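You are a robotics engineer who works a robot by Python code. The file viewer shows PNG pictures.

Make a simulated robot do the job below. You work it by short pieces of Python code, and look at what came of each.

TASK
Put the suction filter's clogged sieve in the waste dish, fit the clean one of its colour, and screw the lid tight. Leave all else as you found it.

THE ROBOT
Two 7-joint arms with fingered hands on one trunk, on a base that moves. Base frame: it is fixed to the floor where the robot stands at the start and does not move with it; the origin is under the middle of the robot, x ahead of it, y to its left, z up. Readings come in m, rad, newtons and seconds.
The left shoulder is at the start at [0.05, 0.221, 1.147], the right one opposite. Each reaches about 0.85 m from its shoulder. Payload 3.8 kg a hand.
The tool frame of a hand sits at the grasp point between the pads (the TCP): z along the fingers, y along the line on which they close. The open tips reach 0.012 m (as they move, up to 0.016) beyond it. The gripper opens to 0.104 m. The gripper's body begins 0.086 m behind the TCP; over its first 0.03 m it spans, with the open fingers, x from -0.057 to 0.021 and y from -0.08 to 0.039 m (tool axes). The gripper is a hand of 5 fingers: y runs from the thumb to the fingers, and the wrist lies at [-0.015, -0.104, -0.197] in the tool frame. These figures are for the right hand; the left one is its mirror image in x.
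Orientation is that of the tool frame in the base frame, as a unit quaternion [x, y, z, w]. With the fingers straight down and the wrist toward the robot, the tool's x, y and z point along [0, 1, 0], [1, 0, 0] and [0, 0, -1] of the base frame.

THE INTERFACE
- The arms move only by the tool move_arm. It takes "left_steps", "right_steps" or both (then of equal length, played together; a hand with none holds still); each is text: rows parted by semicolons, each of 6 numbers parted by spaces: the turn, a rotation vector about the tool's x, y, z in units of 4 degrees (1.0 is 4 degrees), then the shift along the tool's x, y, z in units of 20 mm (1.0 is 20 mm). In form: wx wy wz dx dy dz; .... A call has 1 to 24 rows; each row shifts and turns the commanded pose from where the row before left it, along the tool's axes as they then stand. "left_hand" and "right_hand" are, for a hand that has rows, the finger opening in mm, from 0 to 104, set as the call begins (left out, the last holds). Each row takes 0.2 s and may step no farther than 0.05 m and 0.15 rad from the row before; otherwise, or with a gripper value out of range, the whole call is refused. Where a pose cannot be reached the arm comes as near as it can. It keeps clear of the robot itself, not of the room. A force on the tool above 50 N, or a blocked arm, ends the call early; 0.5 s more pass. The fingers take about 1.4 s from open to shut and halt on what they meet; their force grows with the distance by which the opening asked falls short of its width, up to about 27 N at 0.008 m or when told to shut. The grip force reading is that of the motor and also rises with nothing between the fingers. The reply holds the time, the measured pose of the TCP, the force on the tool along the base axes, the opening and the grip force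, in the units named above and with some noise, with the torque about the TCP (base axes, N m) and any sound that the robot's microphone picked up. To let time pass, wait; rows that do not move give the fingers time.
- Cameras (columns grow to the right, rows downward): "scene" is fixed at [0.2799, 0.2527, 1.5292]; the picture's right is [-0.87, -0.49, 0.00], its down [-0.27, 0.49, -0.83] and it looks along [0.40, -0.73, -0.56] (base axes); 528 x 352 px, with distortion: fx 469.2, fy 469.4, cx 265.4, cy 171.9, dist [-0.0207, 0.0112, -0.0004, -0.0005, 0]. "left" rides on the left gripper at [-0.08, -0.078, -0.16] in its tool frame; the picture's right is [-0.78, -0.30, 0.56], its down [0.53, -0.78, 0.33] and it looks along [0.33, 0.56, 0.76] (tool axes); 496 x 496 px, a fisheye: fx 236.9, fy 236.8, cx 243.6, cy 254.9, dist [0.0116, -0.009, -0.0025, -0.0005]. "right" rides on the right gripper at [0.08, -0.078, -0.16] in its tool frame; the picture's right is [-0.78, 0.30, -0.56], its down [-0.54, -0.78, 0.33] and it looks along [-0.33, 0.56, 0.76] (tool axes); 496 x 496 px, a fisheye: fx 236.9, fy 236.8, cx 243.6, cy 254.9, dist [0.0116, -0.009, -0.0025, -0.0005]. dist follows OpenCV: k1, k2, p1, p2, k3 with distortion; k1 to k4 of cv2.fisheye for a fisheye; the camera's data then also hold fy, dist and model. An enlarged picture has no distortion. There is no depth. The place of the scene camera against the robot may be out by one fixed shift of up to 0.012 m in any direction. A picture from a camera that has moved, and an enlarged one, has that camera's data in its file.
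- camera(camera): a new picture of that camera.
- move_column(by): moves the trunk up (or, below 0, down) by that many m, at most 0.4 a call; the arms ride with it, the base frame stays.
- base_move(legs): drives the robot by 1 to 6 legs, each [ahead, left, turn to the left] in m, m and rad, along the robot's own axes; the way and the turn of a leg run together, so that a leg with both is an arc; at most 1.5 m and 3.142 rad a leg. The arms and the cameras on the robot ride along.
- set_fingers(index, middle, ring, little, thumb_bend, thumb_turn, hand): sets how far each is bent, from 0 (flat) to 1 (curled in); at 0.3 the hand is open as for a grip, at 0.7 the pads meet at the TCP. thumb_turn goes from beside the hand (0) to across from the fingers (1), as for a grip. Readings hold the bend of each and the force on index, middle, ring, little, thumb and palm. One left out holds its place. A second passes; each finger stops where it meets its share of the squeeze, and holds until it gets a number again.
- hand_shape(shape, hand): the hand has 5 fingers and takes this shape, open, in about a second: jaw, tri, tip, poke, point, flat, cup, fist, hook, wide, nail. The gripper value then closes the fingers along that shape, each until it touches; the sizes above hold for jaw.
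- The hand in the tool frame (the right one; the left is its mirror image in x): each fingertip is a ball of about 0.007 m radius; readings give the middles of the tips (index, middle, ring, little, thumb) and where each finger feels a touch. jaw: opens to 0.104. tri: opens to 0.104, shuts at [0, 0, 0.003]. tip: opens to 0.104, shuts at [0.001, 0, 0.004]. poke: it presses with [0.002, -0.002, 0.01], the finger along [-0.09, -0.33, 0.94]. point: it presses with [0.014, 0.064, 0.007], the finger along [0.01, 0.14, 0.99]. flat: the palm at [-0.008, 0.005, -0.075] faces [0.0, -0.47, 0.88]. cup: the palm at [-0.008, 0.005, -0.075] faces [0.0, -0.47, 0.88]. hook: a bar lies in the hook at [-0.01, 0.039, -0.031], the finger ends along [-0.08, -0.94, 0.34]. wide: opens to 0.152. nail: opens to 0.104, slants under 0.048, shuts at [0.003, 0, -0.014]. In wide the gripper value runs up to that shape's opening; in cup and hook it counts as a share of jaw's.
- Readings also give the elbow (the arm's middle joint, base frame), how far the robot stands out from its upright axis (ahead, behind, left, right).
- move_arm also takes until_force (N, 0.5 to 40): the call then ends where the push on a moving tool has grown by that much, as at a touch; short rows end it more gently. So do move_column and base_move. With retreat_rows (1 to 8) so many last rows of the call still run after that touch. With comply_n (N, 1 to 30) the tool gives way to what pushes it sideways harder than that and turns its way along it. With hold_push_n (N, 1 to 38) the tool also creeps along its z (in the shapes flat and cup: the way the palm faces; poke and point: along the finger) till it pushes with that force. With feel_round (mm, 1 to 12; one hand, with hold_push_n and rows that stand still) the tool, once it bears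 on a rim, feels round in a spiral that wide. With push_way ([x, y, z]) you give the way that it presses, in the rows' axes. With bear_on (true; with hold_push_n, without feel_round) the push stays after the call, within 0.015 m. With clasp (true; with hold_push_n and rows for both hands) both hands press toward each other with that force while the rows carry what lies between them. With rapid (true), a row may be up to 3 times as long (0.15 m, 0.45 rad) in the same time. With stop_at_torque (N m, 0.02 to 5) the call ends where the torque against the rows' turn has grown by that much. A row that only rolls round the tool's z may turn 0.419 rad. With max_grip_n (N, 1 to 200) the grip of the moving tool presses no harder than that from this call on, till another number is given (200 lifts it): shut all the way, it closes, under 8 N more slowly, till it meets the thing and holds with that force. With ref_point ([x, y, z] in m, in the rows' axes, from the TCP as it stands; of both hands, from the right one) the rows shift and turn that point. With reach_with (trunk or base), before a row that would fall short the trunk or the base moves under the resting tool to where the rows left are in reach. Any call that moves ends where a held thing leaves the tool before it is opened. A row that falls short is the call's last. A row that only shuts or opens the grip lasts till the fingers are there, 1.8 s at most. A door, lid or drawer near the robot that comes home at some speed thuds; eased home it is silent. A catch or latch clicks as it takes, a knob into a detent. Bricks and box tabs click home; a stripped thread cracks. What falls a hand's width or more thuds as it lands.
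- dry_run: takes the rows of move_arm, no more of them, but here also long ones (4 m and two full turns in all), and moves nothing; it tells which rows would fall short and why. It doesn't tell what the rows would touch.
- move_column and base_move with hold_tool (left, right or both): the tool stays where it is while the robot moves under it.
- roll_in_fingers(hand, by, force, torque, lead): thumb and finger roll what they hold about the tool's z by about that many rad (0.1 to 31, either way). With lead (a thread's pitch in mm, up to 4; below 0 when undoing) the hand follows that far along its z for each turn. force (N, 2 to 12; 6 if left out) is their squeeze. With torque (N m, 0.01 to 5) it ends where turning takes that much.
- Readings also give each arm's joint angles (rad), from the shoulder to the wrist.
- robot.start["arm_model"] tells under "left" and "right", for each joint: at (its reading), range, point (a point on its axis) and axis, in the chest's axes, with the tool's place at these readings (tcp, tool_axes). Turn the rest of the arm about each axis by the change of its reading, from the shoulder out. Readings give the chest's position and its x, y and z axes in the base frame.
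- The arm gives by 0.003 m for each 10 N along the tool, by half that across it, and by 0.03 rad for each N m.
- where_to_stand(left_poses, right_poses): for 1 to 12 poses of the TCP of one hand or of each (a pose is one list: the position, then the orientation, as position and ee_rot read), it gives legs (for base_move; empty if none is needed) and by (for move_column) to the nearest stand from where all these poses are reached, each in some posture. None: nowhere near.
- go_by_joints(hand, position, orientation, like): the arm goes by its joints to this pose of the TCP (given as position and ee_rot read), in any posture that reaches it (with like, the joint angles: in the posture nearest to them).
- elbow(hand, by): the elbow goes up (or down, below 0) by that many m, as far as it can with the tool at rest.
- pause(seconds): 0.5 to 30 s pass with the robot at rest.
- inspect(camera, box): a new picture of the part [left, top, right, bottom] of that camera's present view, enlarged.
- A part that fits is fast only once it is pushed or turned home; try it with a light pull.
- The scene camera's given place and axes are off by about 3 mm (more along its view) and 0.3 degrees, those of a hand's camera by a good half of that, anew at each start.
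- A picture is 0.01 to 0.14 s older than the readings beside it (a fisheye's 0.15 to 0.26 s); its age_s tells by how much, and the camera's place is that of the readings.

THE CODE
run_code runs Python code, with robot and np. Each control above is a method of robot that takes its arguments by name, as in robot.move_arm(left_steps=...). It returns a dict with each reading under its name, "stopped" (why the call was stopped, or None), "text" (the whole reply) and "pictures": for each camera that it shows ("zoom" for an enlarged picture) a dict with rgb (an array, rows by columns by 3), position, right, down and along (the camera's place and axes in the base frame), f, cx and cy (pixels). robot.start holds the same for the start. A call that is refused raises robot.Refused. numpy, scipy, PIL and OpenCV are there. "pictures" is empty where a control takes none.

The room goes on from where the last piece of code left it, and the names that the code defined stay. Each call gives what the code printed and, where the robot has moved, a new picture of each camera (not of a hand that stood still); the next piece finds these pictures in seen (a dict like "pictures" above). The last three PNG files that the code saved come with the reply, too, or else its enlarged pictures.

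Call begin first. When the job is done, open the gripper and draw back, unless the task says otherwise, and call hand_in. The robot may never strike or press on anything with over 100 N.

Request:
begin()

```text
The code runs in /workdir/runs/start0.
t: 0.0
left_position: [0.5, -0.0621, 1.1551]
left_ee_rot: [0.707, 0.707, 0.0, 0.0]
left_force: [-0.9, 1.4, -0.2]
left_wrist_torque: [-0.02, 0.02, 0.02]
left_width: 0.1039
left_grip_force: 0.1
left_shape: jaw
left_bend: [0.3, 0.3, 0.3, 0.3, 0.3, 0.97]
left_finger forces: [0.0, 0.0, 0.0, 0.1, 0.1, 0.0]
left_fingertips: [[-0.0056, 0.0577, 0.0029], [0.0115, 0.0584, 0.0039], [0.0283, 0.0602, -0.0005], [0.0437, 0.0565, -0.0195], [0.0004, -0.0596, 0.002]]
left_joint angles: [1.705, 0.066, -0.948, 1.562, 0.831, -2.011, 1.108]
left_elbow: [0.3429, 0.2164, 1.163]
right_position: [0.3921, -0.4499, 1.1728]
right_ee_rot: [0.707, 0.707, 0.0, 0.001]
right_force: [-0.4, -0.1, -0.2]
right_wrist_torque: [-0.02, -0.01, -0.01]
right_width: 0.1039
right_grip_force: 0.0
right_shape: jaw
right_bend: [0.3, 0.3, 0.3, 0.3, 0.3, 0.97]
right_finger forces: [0.0, 0.0, 0.1, 0.0, 0.0, 0.0]
right_fingertips: [[0.0063, 0.0576, 0.0023], [-0.0116, 0.059, 0.0041], [-0.0276, 0.0588, 0.0002], [-0.0432, 0.0568, -0.0184], [0.0, -0.0588, 0.002]]
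right_joint angles: [0.492, 1.347, 0.539, 1.915, 1.445, -1.862, 0.234]
right_elbow: [0.0921, -0.5089, 1.1087]
trunk travel left (down, up): [-0.225, 0.231]
robot x, y, heading: [-0.0008, 0.0014, -0.001]
stands out: [0.576, 0.316, 0.29, 0.574]
chest position: [0.0113, 0.0001, 1.1516]
chest axes: [[0.99, 0.0, -0.1411], [0.0, 1.0, 0.0001], [0.1411, -0.0001, 0.99]]
at 0 s; pictures: scene, right, left
```

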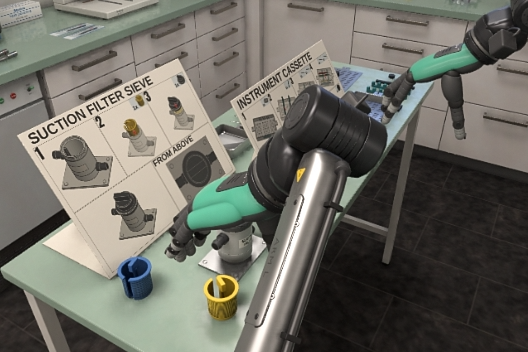

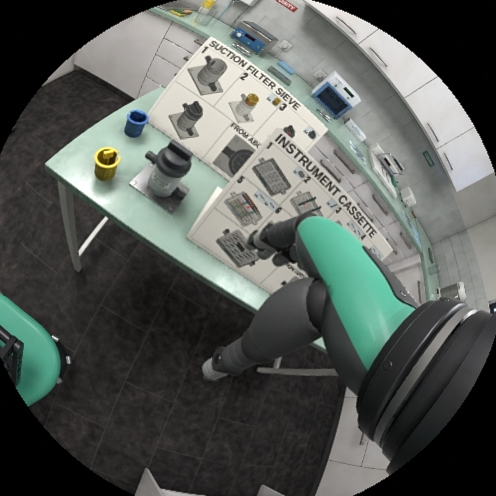

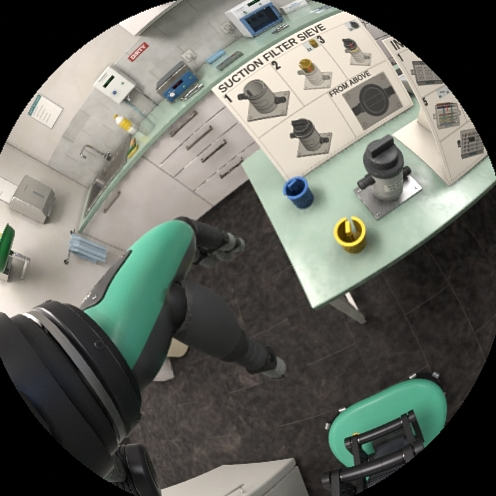

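```python
from PIL import Image
import json
def save(p,name,scale=1):
    im=Image.fromarray(p['rgb'])
    if scale!=1: im=im.resize((int(im.width*scale),int(im.height*scale)),Image.LANCZOS)
    im.save(name)
r=robot.inspect(camera='scene',box=[10,50,250,290]); save(r['pictures']['zoom'],'a.png'); print(r['text']); print(r['pictures']['zoom']['rgb'].shape)
r=robot.inspect(camera='left',box=[200,10,420,170]); save(r['pictures']['zoom'],'b.png')
r=robot.inspect(camera='left',box=[270,120,440,270]); save(r['pictures']['zoom'],'c.png')
print(robot.start.keys()); print({k:v for k,v in robot.start['pictures']['left'].items() if k!='rgb'})
print(robot.start['arm_model'])
```

```text
1.47 times; it has an f, cx and cy of its own
(354, 528, 3)
dict_keys(['stopped', 'text', 't', 'left_position', 'left_ee_rot', 'left_force', 'left_wrist_torque', 'left_width', 'left_grip_force', 'left_shape', 'left_bend', 'left_finger forces', 'left_fingertips', 'left_joint angles', 'left_elbow', 'right_position', 'right_ee_rot', 'right_force', 'right_wrist_torque', 'right_width', 'right_grip_force', 'right_shape', 'right_bend', 'right_finger forces', 'right_fingertips', 'right_joint angles', 'right_elbow', 'trunk travel left (down, up)', 'robot x, y, heading', 'stands out', 'chest position', 'chest axes', 'pictures', 'arm_model'])
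{'position': array([ 0.4219, -0.1419,  1.3136]), 'right': array([-0.2958, -0.7773, -0.5553]), 'down': array([-0.7774,  0.5336, -0.3329]), 'along': array([ 0.5551,  0.3332, -0.7622]), 'f': 236.9, 'cx': 243.6, 'cy': 254.9, 'fy': 236.8, 'dist': array([ 0.0116, -0.009 , -0.0025, -0.0005]), 'model': 'fisheye', 'age_s': 0.174}
{'left': {'at': [1.70449, 0.06615, -0.94771, 1.5619, 0.83078, -2.0101, 1.10776], 'range': [[-1.15192, 2.96706], [-0.40143, 2.56563], [-2.56563, 2.56563], [0.03491, 2.51327], [-2.86234, 2.86234], [-2.00713, 2.00713], [-3.00197, 3.00197]], 'point': [[0.0397, 0.1522, 0.0002], [0.0397, 0.2213, 0.0002], [0.1263, 0.2271, 0.0119], [0.3277, 0.2166, 0.0564], [0.3553, 0.1338, 0.1218], [0.3518, -0.0468, 0.2526], [0.3907, -0.0468, 0.2138]], 'axis': [[0.0, -1.0, 0.0001], [-0.1335, 0.0001, 0.991], [-0.9889, -0.0661, -0.1332], [0.1467, -0.5823, -0.7996], [0.0159, 0.8096, -0.5867], [-0.6314, -0.4468, -0.6337], [-0.7084, 0.0001, 0.7058]], 'slides': [False, False, False, False, False, False, False], 'tcp': [0.483, -0.0618, 0.0721], 'tool_axes': [[0.0, 1.0, -0.0002], [0.99, 0.0, 0.141], [0.141, -0.0002, -0.99]]}, 'right': {'at': [0.49236, 1.34792, 0.53948, 1.91498, 1.44443, -1.86296, 0.2344], 'range': [[-1.15192, 2.96706], [-0.40143, 2.56563], [-2.56563, 2.56563], [0.03491, 2.51327], [-2.86234, 2.86234], [-2.00713, 2.00713], [-3.00197, 3.00197]], 'point': [[0.0397, -0.1519, 0.0002], [0.0397, -0.2209, 0.0003], [0.0488, -0.3064, -0.0168], [0.0856, -0.5091, -0.0315], [0.1412, -0.5141, 0.0621], [0.2424, -0.4645, 0.2546], [0.2813, -0.4644, 0.2158]], 'axis': [[0.0, -1.0, 0.0001], [-0.8811, 0.0, -0.4729], [0.1045, -0.9753, -0.1946], [-0.8483, -0.1896, 0.4945], [0.4534, 0.2224, 0.8631], [0.1644, -0.9726, 0.1642], [0.7083, 0.0005, -0.7059]], 'slides': [False, False, False, False, False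, False, False], 'tcp': [0.3735, -0.4493, 0.074], 'tool_axes': [[-0.0005, 1.0, 0.0003], [0.99, 0.0005, 0.1408], [0.1408, 0.0003, -0.99]]}}
at 0 s; pictures: a.png, b.png, c.png
```

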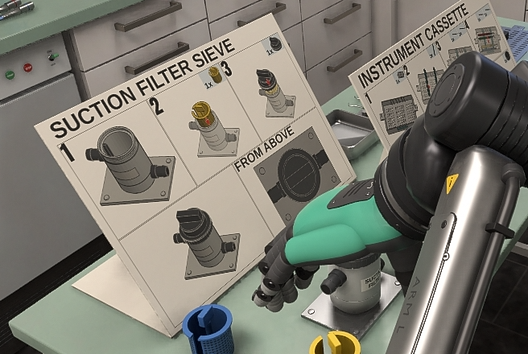

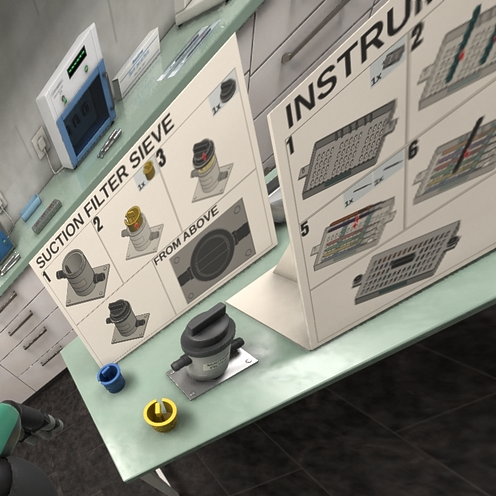

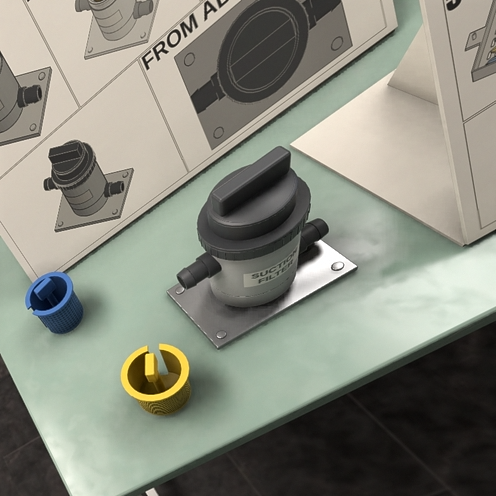

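```python
r=robot.inspect(camera='scene',box=[30,120,140,200]); save(r['pictures']['zoom'],'a.png',1.5)
r=robot.inspect(camera='scene',box=[105,75,215,165]); save(r['pictures']['zoom'],'b.png',1.5)
r=robot.inspect(camera='scene',box=[100,235,280,335]); save(r['pictures']['zoom'],'c.png',1.5)
print({k:v for k,v in r['pictures']['zoom'].items() if k!='rgb'})
print({k:v for k,v in robot.start['pictures']['scene'].items() if k!='rgb'})
```

```text
{'position': array([0.2799, 0.2527, 1.5292]), 'right': array([-0.8734, -0.487 ,  0.    ]), 'down': array([-0.2712,  0.4863, -0.8307]), 'along': array([ 0.4046, -0.7255, -0.5568]), 'f': 1370.7, 'cx': 484.9, 'cy': -154.5, 'age_s': 0.016}
{'position': array([0.2799, 0.2527, 1.5292]), 'right': array([-0.8734, -0.487 ,  0.    ]), 'down': array([-0.2712,  0.4863, -0.8307]), 'along': array([ 0.4046, -0.7255, -0.5568]), 'f': 469.2, 'cx': 265.4, 'cy': 171.9, 'fy': 469.4, 'dist': array([-0.0207,  0.0112, -0.0004, -0.0005,  0.    ]), 'model': 'radial', 'age_s': 0.016}
at 0 s; pictures: a.png, b.png, c.png
```

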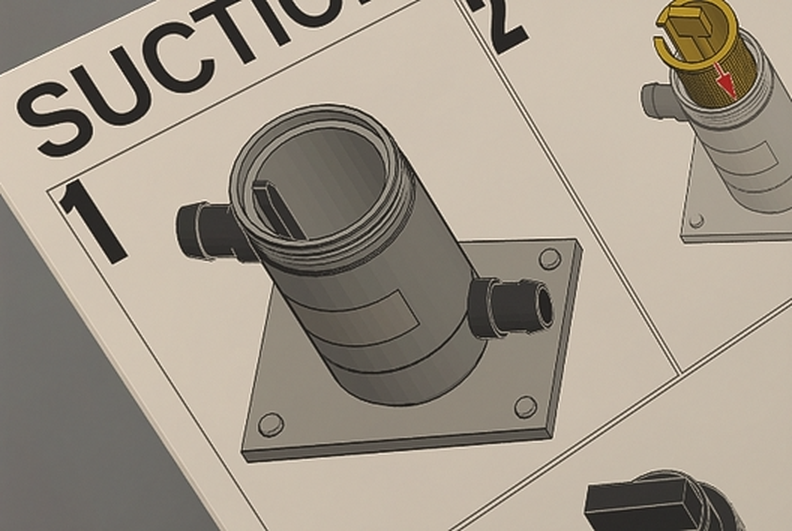

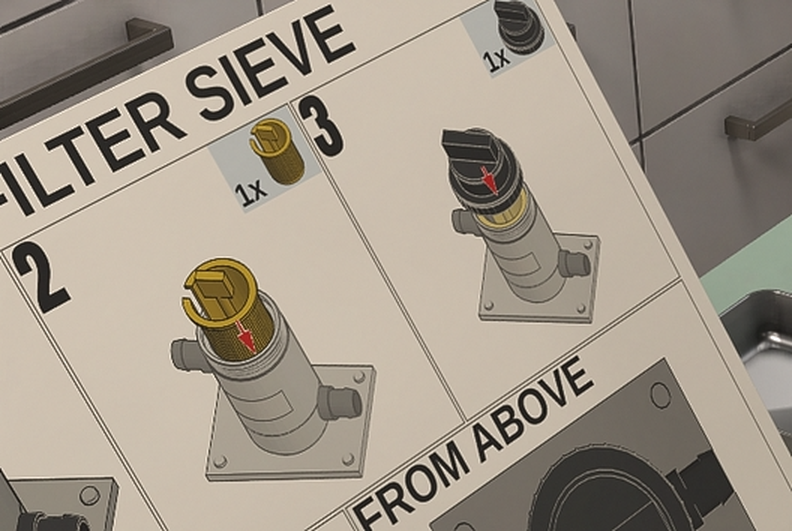

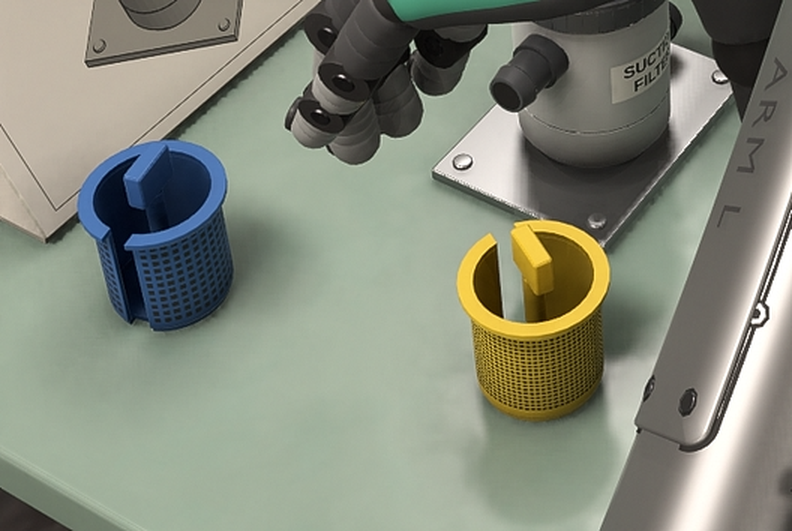

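```python
import cv2
from scipy.spatial.transform import Rotation as Rot
np.set_printoptions(precision=4,suppress=True,linewidth=160)
def ray(p,u,v):
    f=p['f']; fy=p.get('fy',f)
    K=np.array([[f,0,p['cx']],[0,fy,p['cy']],[0,0,1.]])
    m=p.get('model')
    if m=='fisheye':
        x=(u-p['cx'])/f; y=(v-p['cy'])/fy; td=np.hypot(x,y); k=p['dist']; th=td
        for i in range(20):
            g=th*(1+k[0]*th**2+k[1]*th**4+k[2]*th**6+k[3]*th**8)-td
            dg=1+3*k[0]*th**2+5*k[1]*th**4+7*k[2]*th**6+9*k[3]*th**8
            th-=g/dg
        d=np.array([np.sin(th)*x/max(td,1e-9),np.sin(th)*y/max(td,1e-9),np.cos(th)])
    elif m=='radial':
        q=cv2.undistortPoints(np.array([[[u,v]]],float),K,np.array(p['dist'],float))[0,0]; d=np.array([q[0],q[1],1.])
    else:
        d=np.array([(u-p['cx'])/f,(v-p['cy'])/fy,1.])
    w=d[0]*np.array(p['right'])+d[1]*np.array(p['down'])+d[2]*np.array(p['along'])
    return np.array(p['position'],float),w/np.linalg.norm(w)
def proj(p,X):
    d=np.array(X,float)-np.array(p['position']); c=np.array([d@p['right'],d@p['down'],d@p['along']])
    f=p['f']; fy=p.get('fy',f); m=p.get('model')
    if m=='fisheye':
        r=np.hypot(c[0],c[1]); th=np.arctan2(r,c[2]); k=p['dist']
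        td=th*(1+k[0]*th**2+k[1]*th**4+k[2]*th**6+k[3]*th**8)
        return np.array([p['cx']+f*td*c[0]/r,p['cy']+fy*td*c[1]/r])
    x,y=c[0]/c[2],c[1]/c[2]
    if m=='radial':
        k=p['dist']; r2=x*x+y*y; s=1+k[0]*r2+k[1]*r2*r2+k[4]*r2**3
        x,y=x*s+2*k[2]*x*y+k[3]*(r2+2*x*x), y*s+k[2]*(r2+2*y*y)+2*k[3]*x*y
    return np.array([p['cx']+f*x,p['cy']+fy*y])
def tri(*obs):
    A=np.zeros((3,3));b=np.zeros(3);L=[]
    for p,u,v in obs:
        o,d=ray(p,u,v);M=np.eye(3)-np.outer(d,d);A+=M;b+=M@o;L.append((o,M))
    X=np.linalg.solve(A,b)
    return X,[round(float(np.linalg.norm(M@(X-o))),4) for o,M in L]
def onz(p,u,v,z):
    o,d=ray(p,u,v); return o+d*(z-o[2])/d[2]
S0=robot.start['pictures']
print('yellow',tri((S0['scene'],221,288),(S0['left'],350,230),(S0['right'],107,157)))
print('blue',tri((S0['scene'],134,269),(S0['left'],296,187),(S0['right'],136,118)))
print('lid',tri((S0['left'],382,148),(S0['right'],179,148)))
print('table corner',tri((S0['left'],313,308),(S0['right'],45,163)))
r=robot.inspect(camera='scene',box=[200,100,290,170]); save(r['pictures']['zoom'],'a.png',1.5)
r=robot.inspect(camera='scene',box=[320,50,440,140]); save(r['pictures']['zoom'],'b.png',1.5)
r=robot.inspect(camera='right',box=[80,90,230,230]); save(r['pictures']['zoom'],'c.png',1.5)
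```

```text
yellow (array([ 0.6083, -0.1806,  0.9395]), [0.0031, 0.0019, 0.0012])
blue (array([ 0.7622, -0.144 ,  0.9372]), [0.0005, 0.0018, 0.0014])
lid (array([ 0.6599, -0.3011,  1.0191]), [0.0037, 0.0037])
table corner (array([ 0.5412, -0.0491,  0.887 ]), [0.0002, 0.0002])
at 0 s; pictures: a.png, b.png, c.png
```

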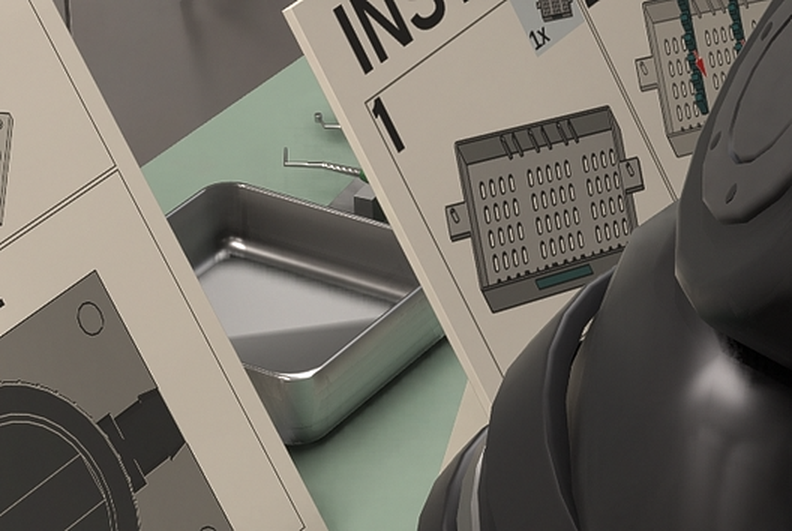

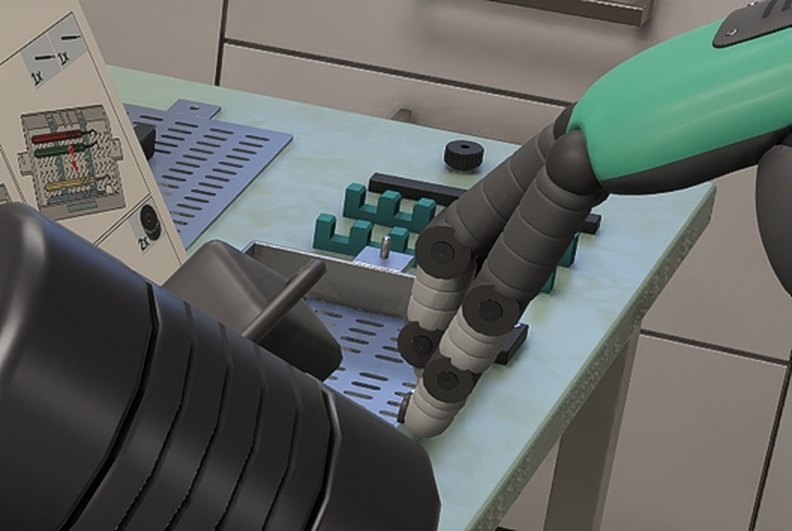

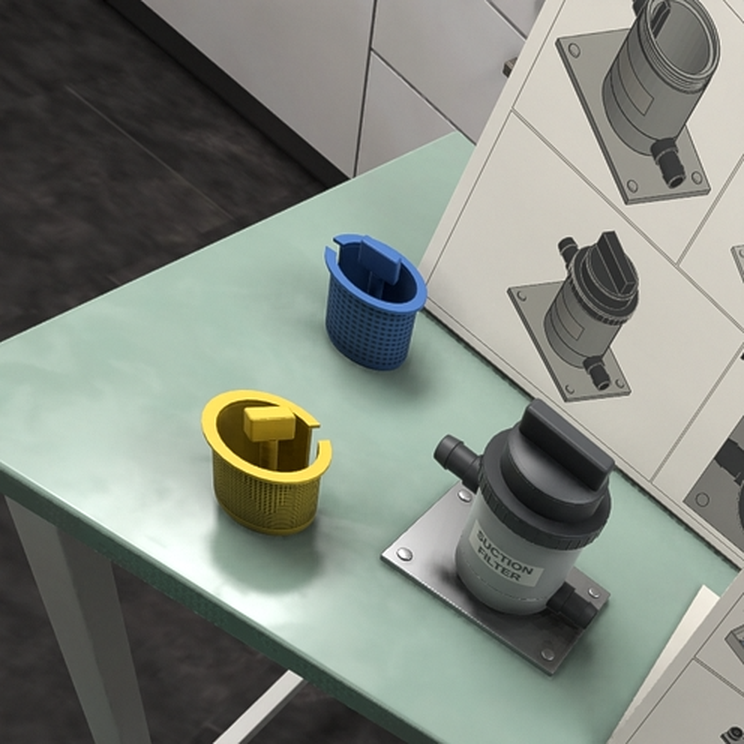

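```python
sc=S0['scene']
for n,(u,v) in dict(tray_near=(234,149),tray_far=(226,124),).items(): print(n,onz(sc,u,v,0.92))
print('card1 bottom left',onz(sc,110,279,0.888),'card1 back foot',onz(sc,43,243,0.888))
print('card1 top left',tri((sc,15,136),(S0['left'],211,91),(S0['right'],207,25)))
print('card1 top right',tri((sc,180,59),(S0['left'],351,12),(S0['right'],327,127)))
print('card2 top left',tri((sc,230,99),(S0['left'],384,39),(S0['right'],279,126)))
print('card2 bottom left',tri((S0['left'],455,185),(S0['right'],187,238)))
print('card2 top right',onz(sc,322,40,1.15))
print('table corner far left',onz(sc,1,270,0.887),'far right', onz(sc,436,82,.887))
print(onz(S0['left'],494,180,.887),onz(S0['right'],250,305,.887))
print(onz(S0['left'],417,125,.887))
```

```text
tray_near [ 0.8419 -0.5929  0.92  ]
tray_far [ 0.9325 -0.6949  0.92  ]
card1 bottom left [ 0.8229 -0.1357  0.888 ] card1 back foot [ 1.0109 -0.1412  0.888 ]
card1 top left (array([ 0.9436, -0.126 ,  1.1639]), [0.0056, 0.0162, 0.0157])
card1 top right (array([ 0.9442, -0.5396,  1.1505]), [0.0037, 0.0094, 0.0062])
card2 top left (array([ 0.7342, -0.423 ,  1.149 ]), [0.0018, 0.0037, 0.0021])
card2 bottom left (array([ 0.5788, -0.4206,  0.9023]), [0.0019, 0.0019])
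card2 top right [ 0.7206 -0.8288  1.15  ]
table corner far left [ 1.0194 -0.0522  0.887 ] far right [ 0.503  -1.3586  0.887 ]
[ 0.5347 -0.5245  0.887 ] [ 0.5308 -0.6253  0.887 ]
[ 0.7588 -0.4924  0.887 ]
at 0 s; pictures: none, as the robot has not moved
```

```python
ST={'r':robot.start}
def upd(r):
    ST['r']=r; return r
def pose(h,r=None):
    r=r or ST['r']; return np.array(r[h+'_position'],float),Rot.from_quat(r[h+'_ee_rot'])
RD=Rot.from_matrix(np.array([[0,1,0],[1,0,0],[0,0,-1.]]).T)
def Rz(deg): return Rot.from_euler('z',deg,degrees=True)
def down(yaw=0,pitch=0,roll=0):
    # pitch>0: fingers point ahead (away from wrist side)
    return Rz(yaw)*Rot.from_euler('y',-pitch,degrees=True)*Rot.from_euler('x',roll,degrees=True)*RD
def yaw_of(R):
    y=R.apply([0,1,0]); return np.degrees(np.arctan2(y[1],y[0]))
def rows_to(p0,R0,p1,R1,step=0.03,astep=0.1,n=None):
    p1=np.array(p1,float)
    rv=(R0.inv()*R1).as_rotvec()
    if n is None: n=max(1,int(np.ceil(max(np.linalg.norm(p1-p0)/step,np.linalg.norm(rv)/astep))))
    rows=[];R=R0;dp=(p1-p0)/n
    for i in range(n):
        rows.append(np.r_[np.degrees(rv/n)/4,R.inv().apply(dp)/0.02]); R=R*Rot.from_rotvec(rv/n)
    return rows
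def fmt(rows): return '; '.join(' '.join('%.4f'%x for x in r) for r in rows)
def brief(r,h):
    p,R=pose(h,r)
    print(h,'t',r['t'],'p',p,'yaw %.1f'%yaw_of(R),'z',R.apply([0,0,1]),'F',r[h+'_force'],'T',r[h+'_wrist_torque'],'w',r[h+'_width'],'g',r[h+'_grip_force'],'stop',r['stopped'])
    ex=[l for l in r['text'].split('\n') if not any(l.startswith(k) for k in ('t:','left_','right_','trunk travel','robot x','stands out','chest '))]
    if ex: print('   ',ex)
def go(h,p1,R1=None,step=0.03,astep=0.1,hand=None,n=None,quiet=False,**kw):
    p0,R0=pose(h); R1=R0 if R1 is None else R1
    rows=rows_to(p0,R0,p1,R1,step,astep,n)
    for i in range(0,len(rows),24):
        a={h+'_steps':fmt(rows[i:i+24])}
        if hand is not None: a[h+'_hand']=hand
        r=upd(robot.move_arm(**a,**kw))
        if r['stopped']: break
    if not quiet: brief(r,h)
    return r
def dry(h,*tg):
    p0,R0=pose(h); rows=[]
    for p1,R1 in tg:
        rows+=rows_to(p0,R0,p1,R1,n=1); p0=np.array(p1,float);R0=R1
    r=robot.dry_run(**{h+'_steps':fmt(rows)}); print(r['text']); return r
r=upd(robot.move_column(by=0.2)); print(r['text'])
```

```text
t: 3.1
left_position: [0.4994, -0.061, 1.3544]
left_ee_rot: [0.707, 0.707, 0.0, -0.001]
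left_force: [0.2, 0.7, 0.3]
left_wrist_torque: [0.01, 0.0, 0.03]
left_width: 0.1039
left_grip_force: 0.1
left_shape: jaw
left_bend: [0.3, 0.3, 0.3, 0.3, 0.3, 0.97]
left_finger forces: [0.1, 0.0, 0.1, 0.1, 0.1, 0.0]
left_fingertips: [[-0.0056, 0.0577, 0.0029], [0.0115, 0.0584, 0.0039], [0.0283, 0.0602, -0.0005], [0.0437, 0.0565, -0.0195], [0.0004, -0.0596, 0.002]]
left_joint angles: [1.428, -0.058, -0.784, 1.431, 0.541, -2.007, 0.892]
left_elbow: [0.3008, 0.1868, 1.3355]
right_position: [0.392, -0.4493, 1.3718]
right_ee_rot: [0.707, 0.707, 0.0, -0.001]
right_force: [0.6, -1.0, -0.3]
right_wrist_torque: [0.05, 0.02, -0.01]
right_width: 0.1039
right_grip_force: 0.1
right_shape: jaw
right_bend: [0.3, 0.3, 0.3, 0.3, 0.3, 0.97]
right_finger forces: [0.0, 0.0, 0.0, 0.0, 0.0, 0.0]
right_fingertips: [[0.0063, 0.0576, 0.0023], [-0.0116, 0.059, 0.0041], [-0.0276, 0.0588, 0.0002], [-0.0432, 0.0568, -0.0184], [0.0, -0.0588, 0.002]]
right_joint angles: [0.604, 1.384, 0.182, 1.833, 1.424, -1.749, 0.227]
right_elbow: [0.0623, -0.51, 1.3315]
trunk travel left (down, up): [-0.425, 0.031]
robot x, y, heading: [-0.0008, 0.0014, -0.001]
stands out: [0.576, 0.316, 0.29, 0.573]
chest position: [-0.0284, -0.0006, 1.3563]
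chest axes: [[1.0, 0.0, -0.0033], [0.0, 1.0, 0.0002], [0.0033, -0.0002, 1.0]]
at 3 s; pictures: scene, right, left
```

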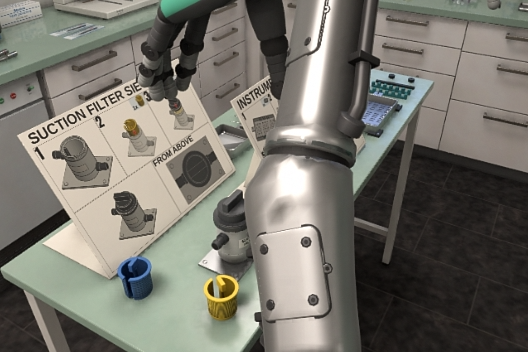

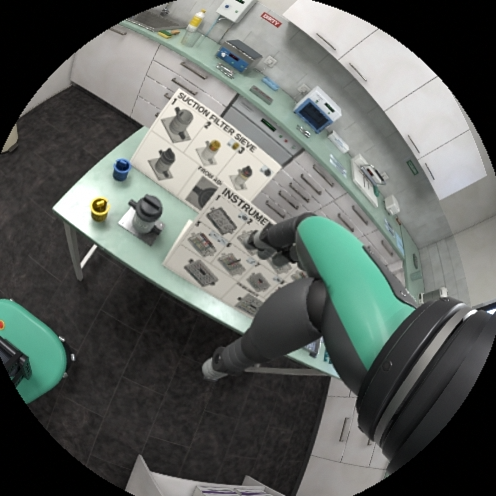

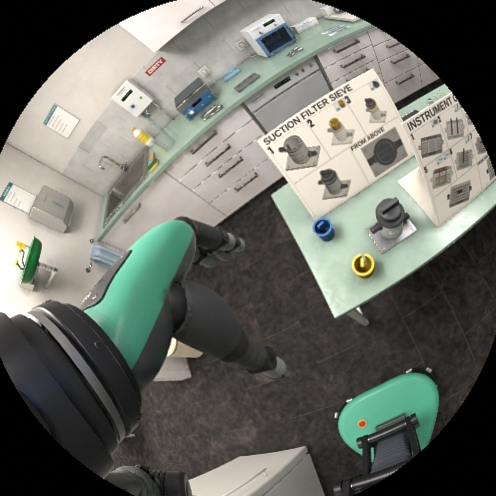

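```python
L=seen['left'];Rr=seen['right']
for uv in [(338,410),(385,376),(432,376),(440,410)]: print('base',onz(L,*uv,0.25))
print('cab corner',tri((L,304,447),(Rr,140,456)))
print('leg',onz(L,364,323,0),onz(Rr,80,278,0), onz(sc,387,262,0))
for uv in [(326,378),(300,470)]: print('right cab',onz(Rr,*uv,0.0))
r=robot.where_to_stand(right_poses=[[0.88,-0.65,0.96]+list(down().as_quat()),[0.88,-0.65,1.25]+list(down().as_quat()),[0.66,-0.30,0.98]+list(down().as_quat())]); print(r['text'])
r=robot.where_to_stand(left_poses=[[0.66,-0.30,1.0]+list(down(y).as_quat()) for y in (-90,-45,0,45,90)]); print(r['text'])
r=robot.where_to_stand(right_poses=[[0.66,-0.30,1.0]+list(down(y).as_quat()) for y in (-90,-45,0,45,90)]); print(r['text'])
r=robot.inspect(camera='left',box=[130,370,460,496]); save(r['pictures']['zoom'],'a.png',1.5)
r=robot.inspect(camera='right',box=[0,230,400,496]); save(r['pictures']['zoom'],'b.png',1.5)
```

```text
base [0.2019 0.2288 0.25  ]
base [ 0.2663 -0.0581  0.25  ]
base [ 0.1401 -0.2711  0.25  ]
base [-0.053  -0.2489  0.25  ]
cab corner (array([ 0.4688, -0.2777,  1.8119]), [0.0398, 0.0398])
leg [ 0.5924 -0.0628  0.    ] [ 0.575  -0.0701  0.    ] [ 0.5476 -1.3656  0.    ]
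right cab [ 0.7431 -2.3644  0.    ]
right cab [-0.2482 -2.3556  0.    ]
legs: [[0.3, -0.3, 0.0], [0.0, 0.0, 0.262]]
by: 0.0
legs: [[0.3, -0.3, 0.0]]
by: 0.0
legs: [[0.225, -0.075, 0.0]]
by: 0.0
at 3 s; pictures: scene, a.png, b.png
```

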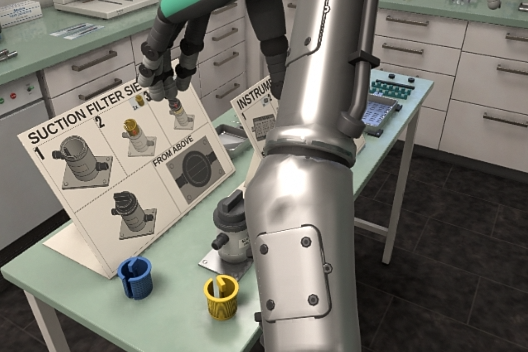

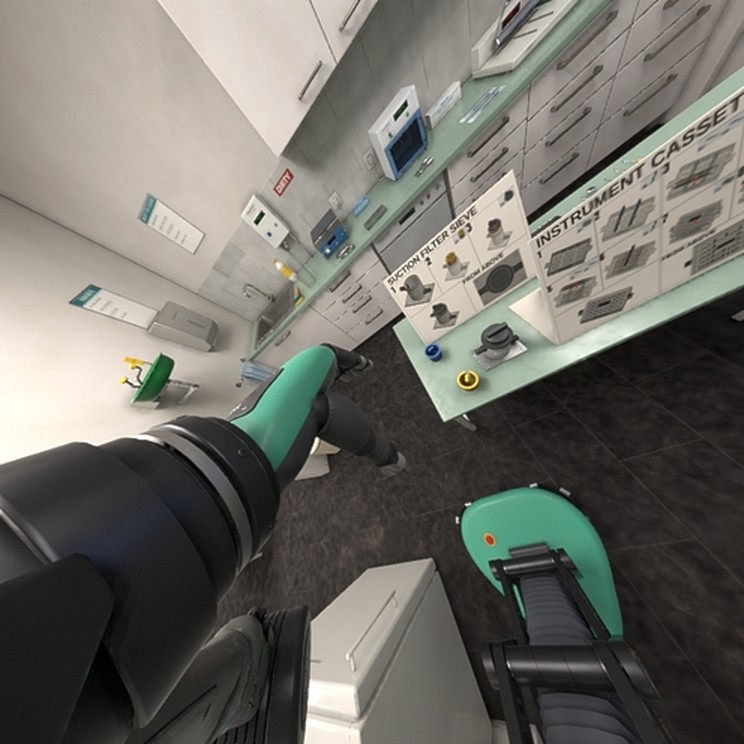

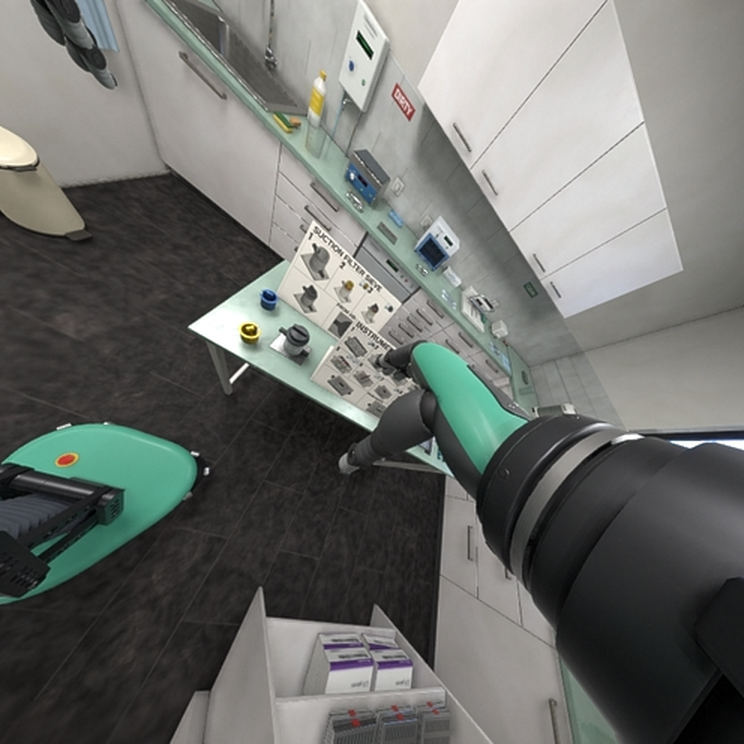

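```python
print(tri((L,304,447),(S0['left'],295,459)), ray(L,304,447))
print(tri((Rr,140,456),(S0['right'],146,468)), ray(Rr,140,456))
print(tri((Rr,267,484),(S0['right'],263,486)), ray(Rr,267,484))
for z in (0.6,0.8,1.0): print(z,onz(L,304,447,z),onz(Rr,140,456,z),onz(Rr,267,484,z))
```

```text
(array([-0.0591,  0.6476, -0.0966]), [0.0096, 0.0096]) (array([ 0.4221, -0.1417,  1.5136]), array([-0.2552,  0.4285, -0.8668]))
(array([-0.4198, -0.9692, -0.2997]), [0.0018, 0.0018]) (array([ 0.3136, -0.3691,  1.5311]), array([-0.3563, -0.2904, -0.8881]))
(array([1.93  , 3.2411, 4.8934]), [0.0615, 0.0615]) (array([ 0.3136, -0.3691,  1.5311]), array([-0.3026, -0.6924, -0.655 ]))
0.6 [0.1531 0.3099 0.6   ] [-0.06   -0.6736  0.6   ] [-0.1165 -1.3533  0.6   ]
0.8 [0.212 0.211 0.8  ] [ 0.0203 -0.6082  0.8   ] [-0.0241 -1.1419  0.8   ]
1.0 [0.2709 0.1122 1.    ] [ 0.1005 -0.5428  1.    ] [ 0.0683 -0.9305  1.    ]
at 3 s; pictures: none, as the robot has not moved
```

```python
r=upd(robot.base_move(legs=[[0.15,0,0],[0,-0.35,0]])); print(r['text'])
```

```text
t: 7.9
left_position: [0.6471, -0.4162, 1.3554]
left_ee_rot: [0.706, 0.709, -0.001, -0.001]
left_force: [0.9, -1.0, 0.3]
left_wrist_torque: [0.01, -0.01, -0.03]
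left_width: 0.1039
left_grip_force: 0.1
left_shape: jaw
left_bend: [0.3, 0.3, 0.3, 0.3, 0.3, 0.97]
left_finger forces: [0.0, 0.0, 0.0, 0.0, 0.0, 0.1]
left_fingertips: [[-0.0056, 0.0577, 0.0029], [0.0115, 0.0584, 0.0039], [0.0283, 0.0602, -0.0005], [0.0437, 0.0565, -0.0195], [0.0004, -0.0596, 0.002]]
left_joint angles: [1.431, -0.058, -0.782, 1.429, 0.543, -2.009, 0.892]
left_elbow: [0.4473, -0.1716, 1.3356]
right_position: [0.5411, -0.8056, 1.3718]
right_ee_rot: [0.705, 0.709, 0.001, -0.001]
right_force: [-0.4, 0.5, -0.2]
right_wrist_torque: [0.03, -0.03, 0.0]
right_width: 0.1039
right_grip_force: 0.1
right_shape: jaw
right_bend: [0.3, 0.3, 0.3, 0.3, 0.3, 0.97]
right_finger forces: [0.1, 0.1, 0.0, 0.1, 0.0, 0.1]
right_fingertips: [[0.0063, 0.0576, 0.0023], [-0.0116, 0.059, 0.0041], [-0.0276, 0.0588, 0.0002], [-0.0432, 0.0568, -0.0184], [0.0, -0.0588, 0.002]]
right_joint angles: [0.609, 1.388, 0.176, 1.831, 1.428, -1.749, 0.227]
right_elbow: [0.2113, -0.8664, 1.3326]
trunk travel left (down, up): [-0.426, 0.03]
robot x, y, heading: [0.1443, -0.3588, 0.003]
stands out: [0.576, 0.333, 0.315, 0.574]
chest position: [0.1192, -0.3579, 1.3566]
chest axes: [[1.0, 0.004, -0.0033], [-0.004, 1.0, 0.0012], [0.0033, -0.0012, 1.0]]
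at 8 s; pictures: scene, right, left
```

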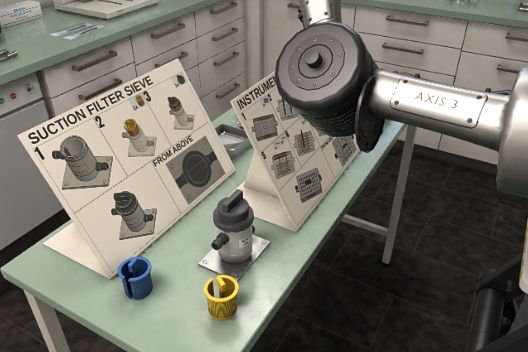

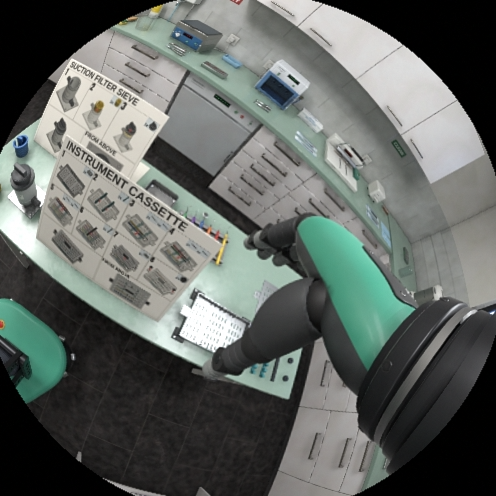

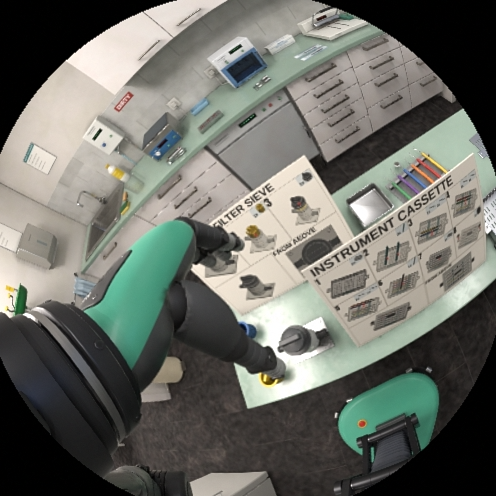

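```python
P1=dict(seen)
dry('left',([0.80,-0.44,1.33],down(-10,20)))
r=go('left',[0.80,-0.44,1.33],down(-10,20))
```

```text
every row is in reach
left fingertips at the last pose, as now bent (base frame): [[0.854, -0.456, 1.347], [0.858, -0.439, 1.347], [0.86, -0.422, 1.351], [0.854, -0.406, 1.368], [0.746, -0.431, 1.308]]
left t 9.6 p [ 0.8001 -0.4389  1.3293] yaw -10.2 z [ 0.3307 -0.0575 -0.942 ] F [0.0, 0.7, 1.0] T [-0.01, 0.02, -0.01] w 0.1039 g 0.1 stop None
    ["left joints allow a turn about the tool's z of: [1.222, -0.873]"]
at 10 s; pictures: scene, left
```

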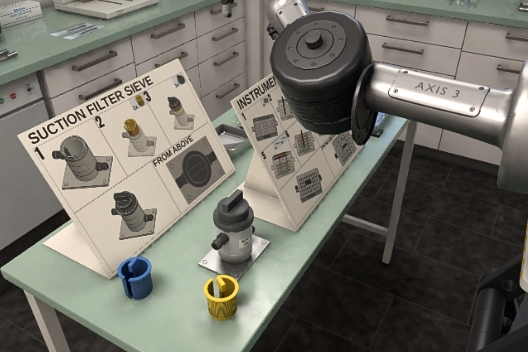

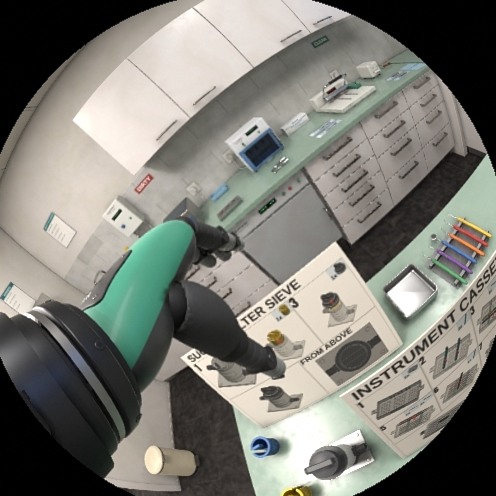

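```python
P2=dict(seen)
Z1=robot.inspect(camera='left',box=[370,245,455,330])['pictures']['zoom']; save(Z1,'a.png',1.5)
Z2=robot.inspect(camera='left',box=[295,420,380,495])['pictures']['zoom']; save(Z2,'b.png',1.5)
Z3=robot.inspect(camera='scene',box=[185,180,285,290])['pictures']['zoom']; save(Z3,'c.png',2)
```

```text
at 10 s; pictures: a.png, b.png, c.png
```

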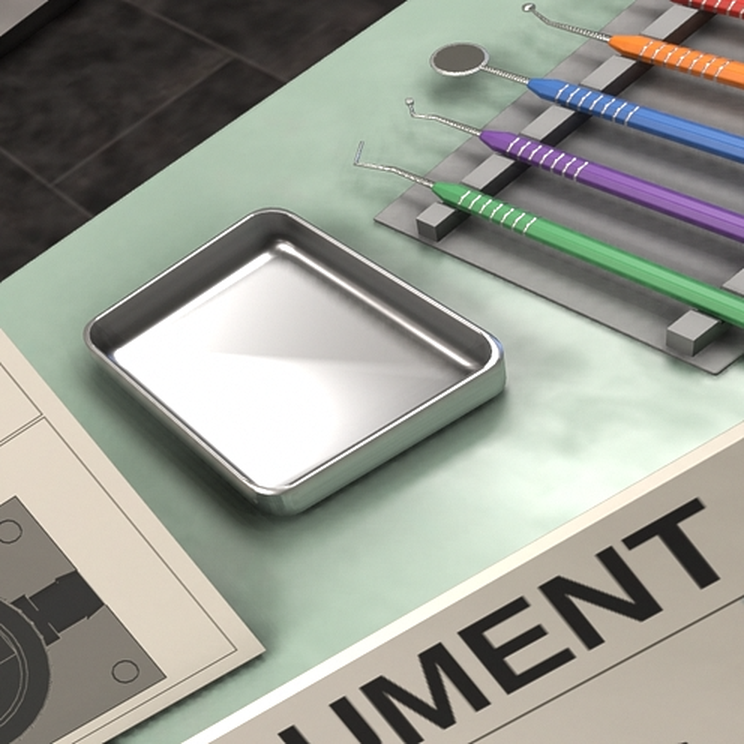

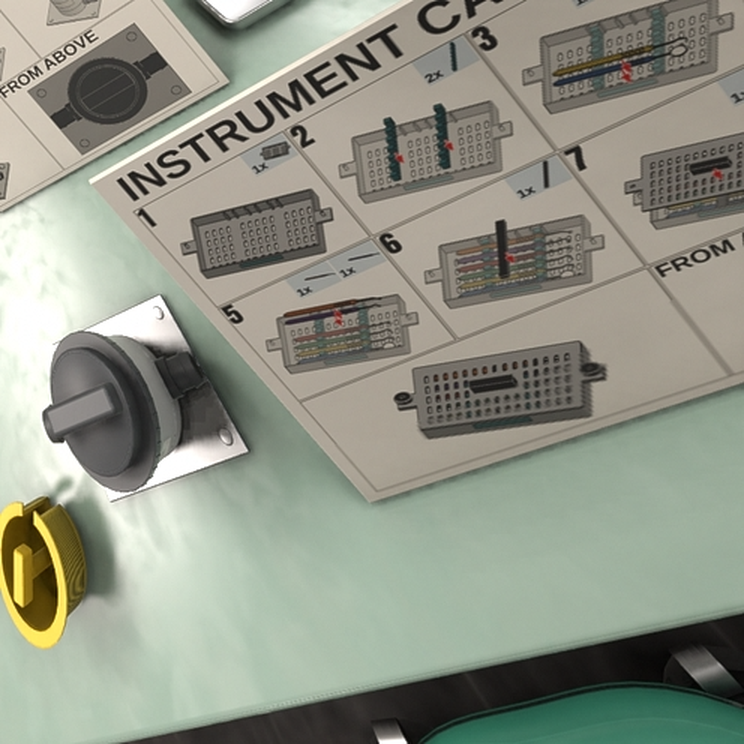

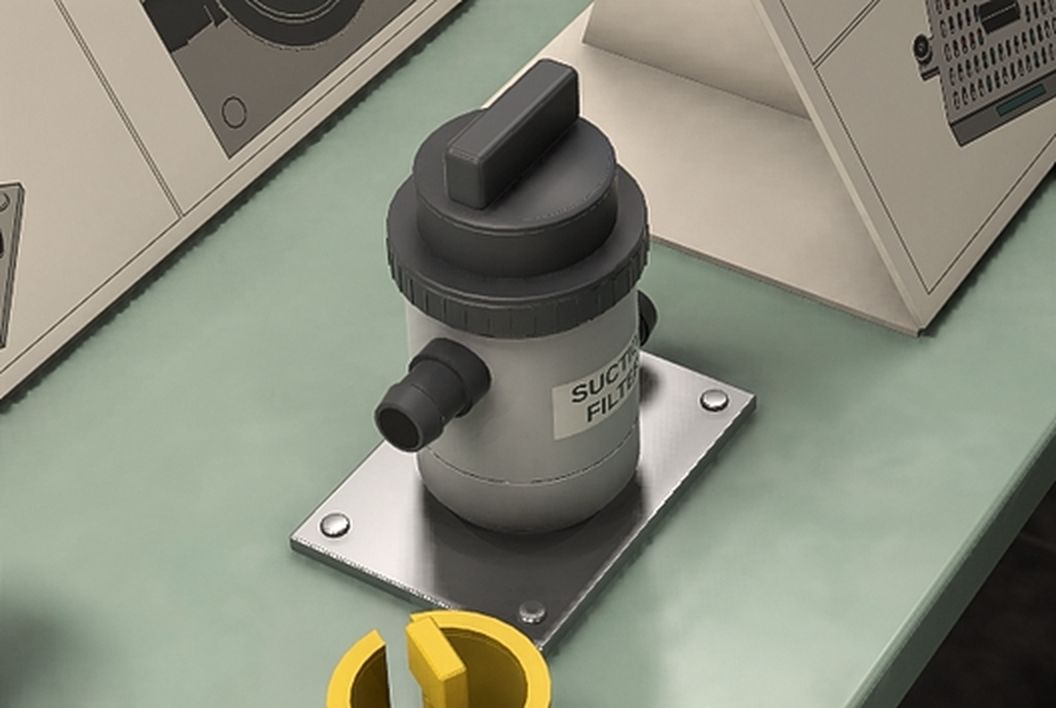

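```python
for uv in [(80,340),(268,203),(512,345),(272,500)]: print(onz(Z1,uv[0]/1.5,uv[1]/1.5,0.912))
print('near corner',tri((Z1,272/1.5,492/1.5),(sc,200+300/8.8*1.0+0,100+375/7.6)))
print('fin ends',tri((Z3,466/2,155/2),(Z2,48/1.5,420/1.5)),tri((Z3,558/2,66/2),(Z2,110/1.5,398/1.5)))
print('screws', tri((Z3,714/2,399/2),(Z2,224/1.5,436/1.5)))
dry('left',([0.66,-0.27,1.30],down(0)),([0.66,-0.27,1.12],down(0)))
r=go('left',[0.66,-0.27,1.30],down(0))
r=go('left',[0.66,-0.27,1.12],down(0)); print(r['left_joint angles'],r['left_elbow'])
```

```text
[ 0.9654 -0.5986  0.912 ]
[ 0.9681 -0.7052  0.912 ]
[ 0.8635 -0.7057  0.912 ]
[ 0.8627 -0.599   0.912 ]
near corner (array([ 0.8583, -0.6046,  0.9104]), [0.0077, 0.0077])
fin ends (array([ 0.6708, -0.2872,  1.0187]), [0.0075, 0.0075]) (array([ 0.6695, -0.3361,  1.0177]), [0.0059, 0.0059])
screws (array([ 0.6344, -0.3618,  0.8838]), [0.0074, 0.0074])
every row is in reach
left fingertips at the last pose, as now bent (base frame): [[0.719, -0.278, 1.117], [0.72, -0.261, 1.116], [0.721, -0.244, 1.119], [0.718, -0.229, 1.138], [0.602, -0.272, 1.117]]
left t 11.7 p [ 0.6582 -0.2701  1.2985] yaw 0.2 z [ 0.0142 -0.0113 -0.9998] F [-0.9, 0.6, 0.2] T [-0.03, 0.0, 0.01] w 0.1039 g 0.1 stop None
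    ["left joints allow a turn about the tool's z of: [2.269, -1.92]"]
left t 13.5 p [ 0.6591 -0.2661  1.1207] yaw 0.0 z [ 0.      0.0085 -1.    ] F [0.5, 0.7, 0.2] T [-0.01, 0.0, 0.0] w 0.1039 g 0.1 stop None
    ["left joints allow a turn about the tool's z of: [2.793, -2.443]"]
[0.988, 0.6, -1.005, 1.871, 0.602, -1.546, 0.976] [0.3791, 0.0094, 1.23]
at 13 s; pictures: scene, left
```

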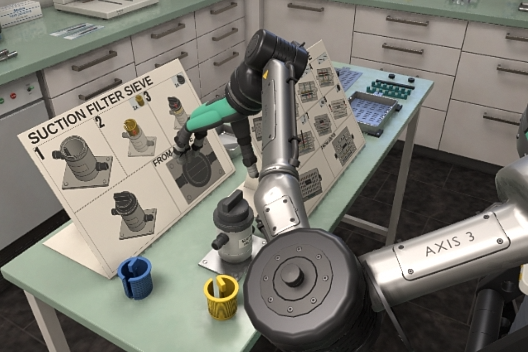

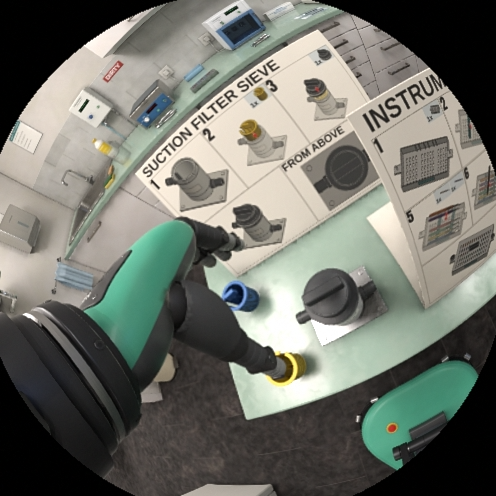

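```python
def zoom(cam,X,half=40,name=None,scale=2,p=None):
    p=p or robot.camera(camera=cam)['pictures'][cam]
    u,v=proj(p,X)
    Z=robot.inspect(camera=cam,box=[int(u-half),int(v-half),int(u+half),int(v+half)])['pictures']['zoom']
    if name: save(Z,name,scale)
    return Z
A1=zoom('left',[0.665,-0.31,0.98],55,'a.png')
r=go('left',[0.66,-0.19,1.10],down(0))
A2=zoom('left',[0.665,-0.31,0.98],55,'b.png')
r=go('left',[0.62,-0.27,1.12],down(-70))
A3=zoom('left',[0.665,-0.31,0.98],55,'c.png')
```

```text
left t 14.5 p [ 0.6613 -0.1912  1.0991] yaw -0.2 z [-0.0099  0.0014 -0.9999] F [-0.2, 0.2, 1.0] T [0.01, 0.02, -0.01] w 0.1039 g 0.0 stop None
    ["left joints allow a turn about the tool's z of: [3.316, -2.443]"]
left t 17.4 p [ 0.6187 -0.2731  1.1205] yaw -70.0 z [ 0.005  -0.0052 -1.    ] F [0.1, -0.3, -0.9] T [0.02, -0.02, 0.02] w 0.1039 g 0.0 stop None
    ["left joints allow a turn about the tool's z of: [2.618, -3.142]"]
at 17 s; pictures: scene, left, a.png, b.png, c.png
```

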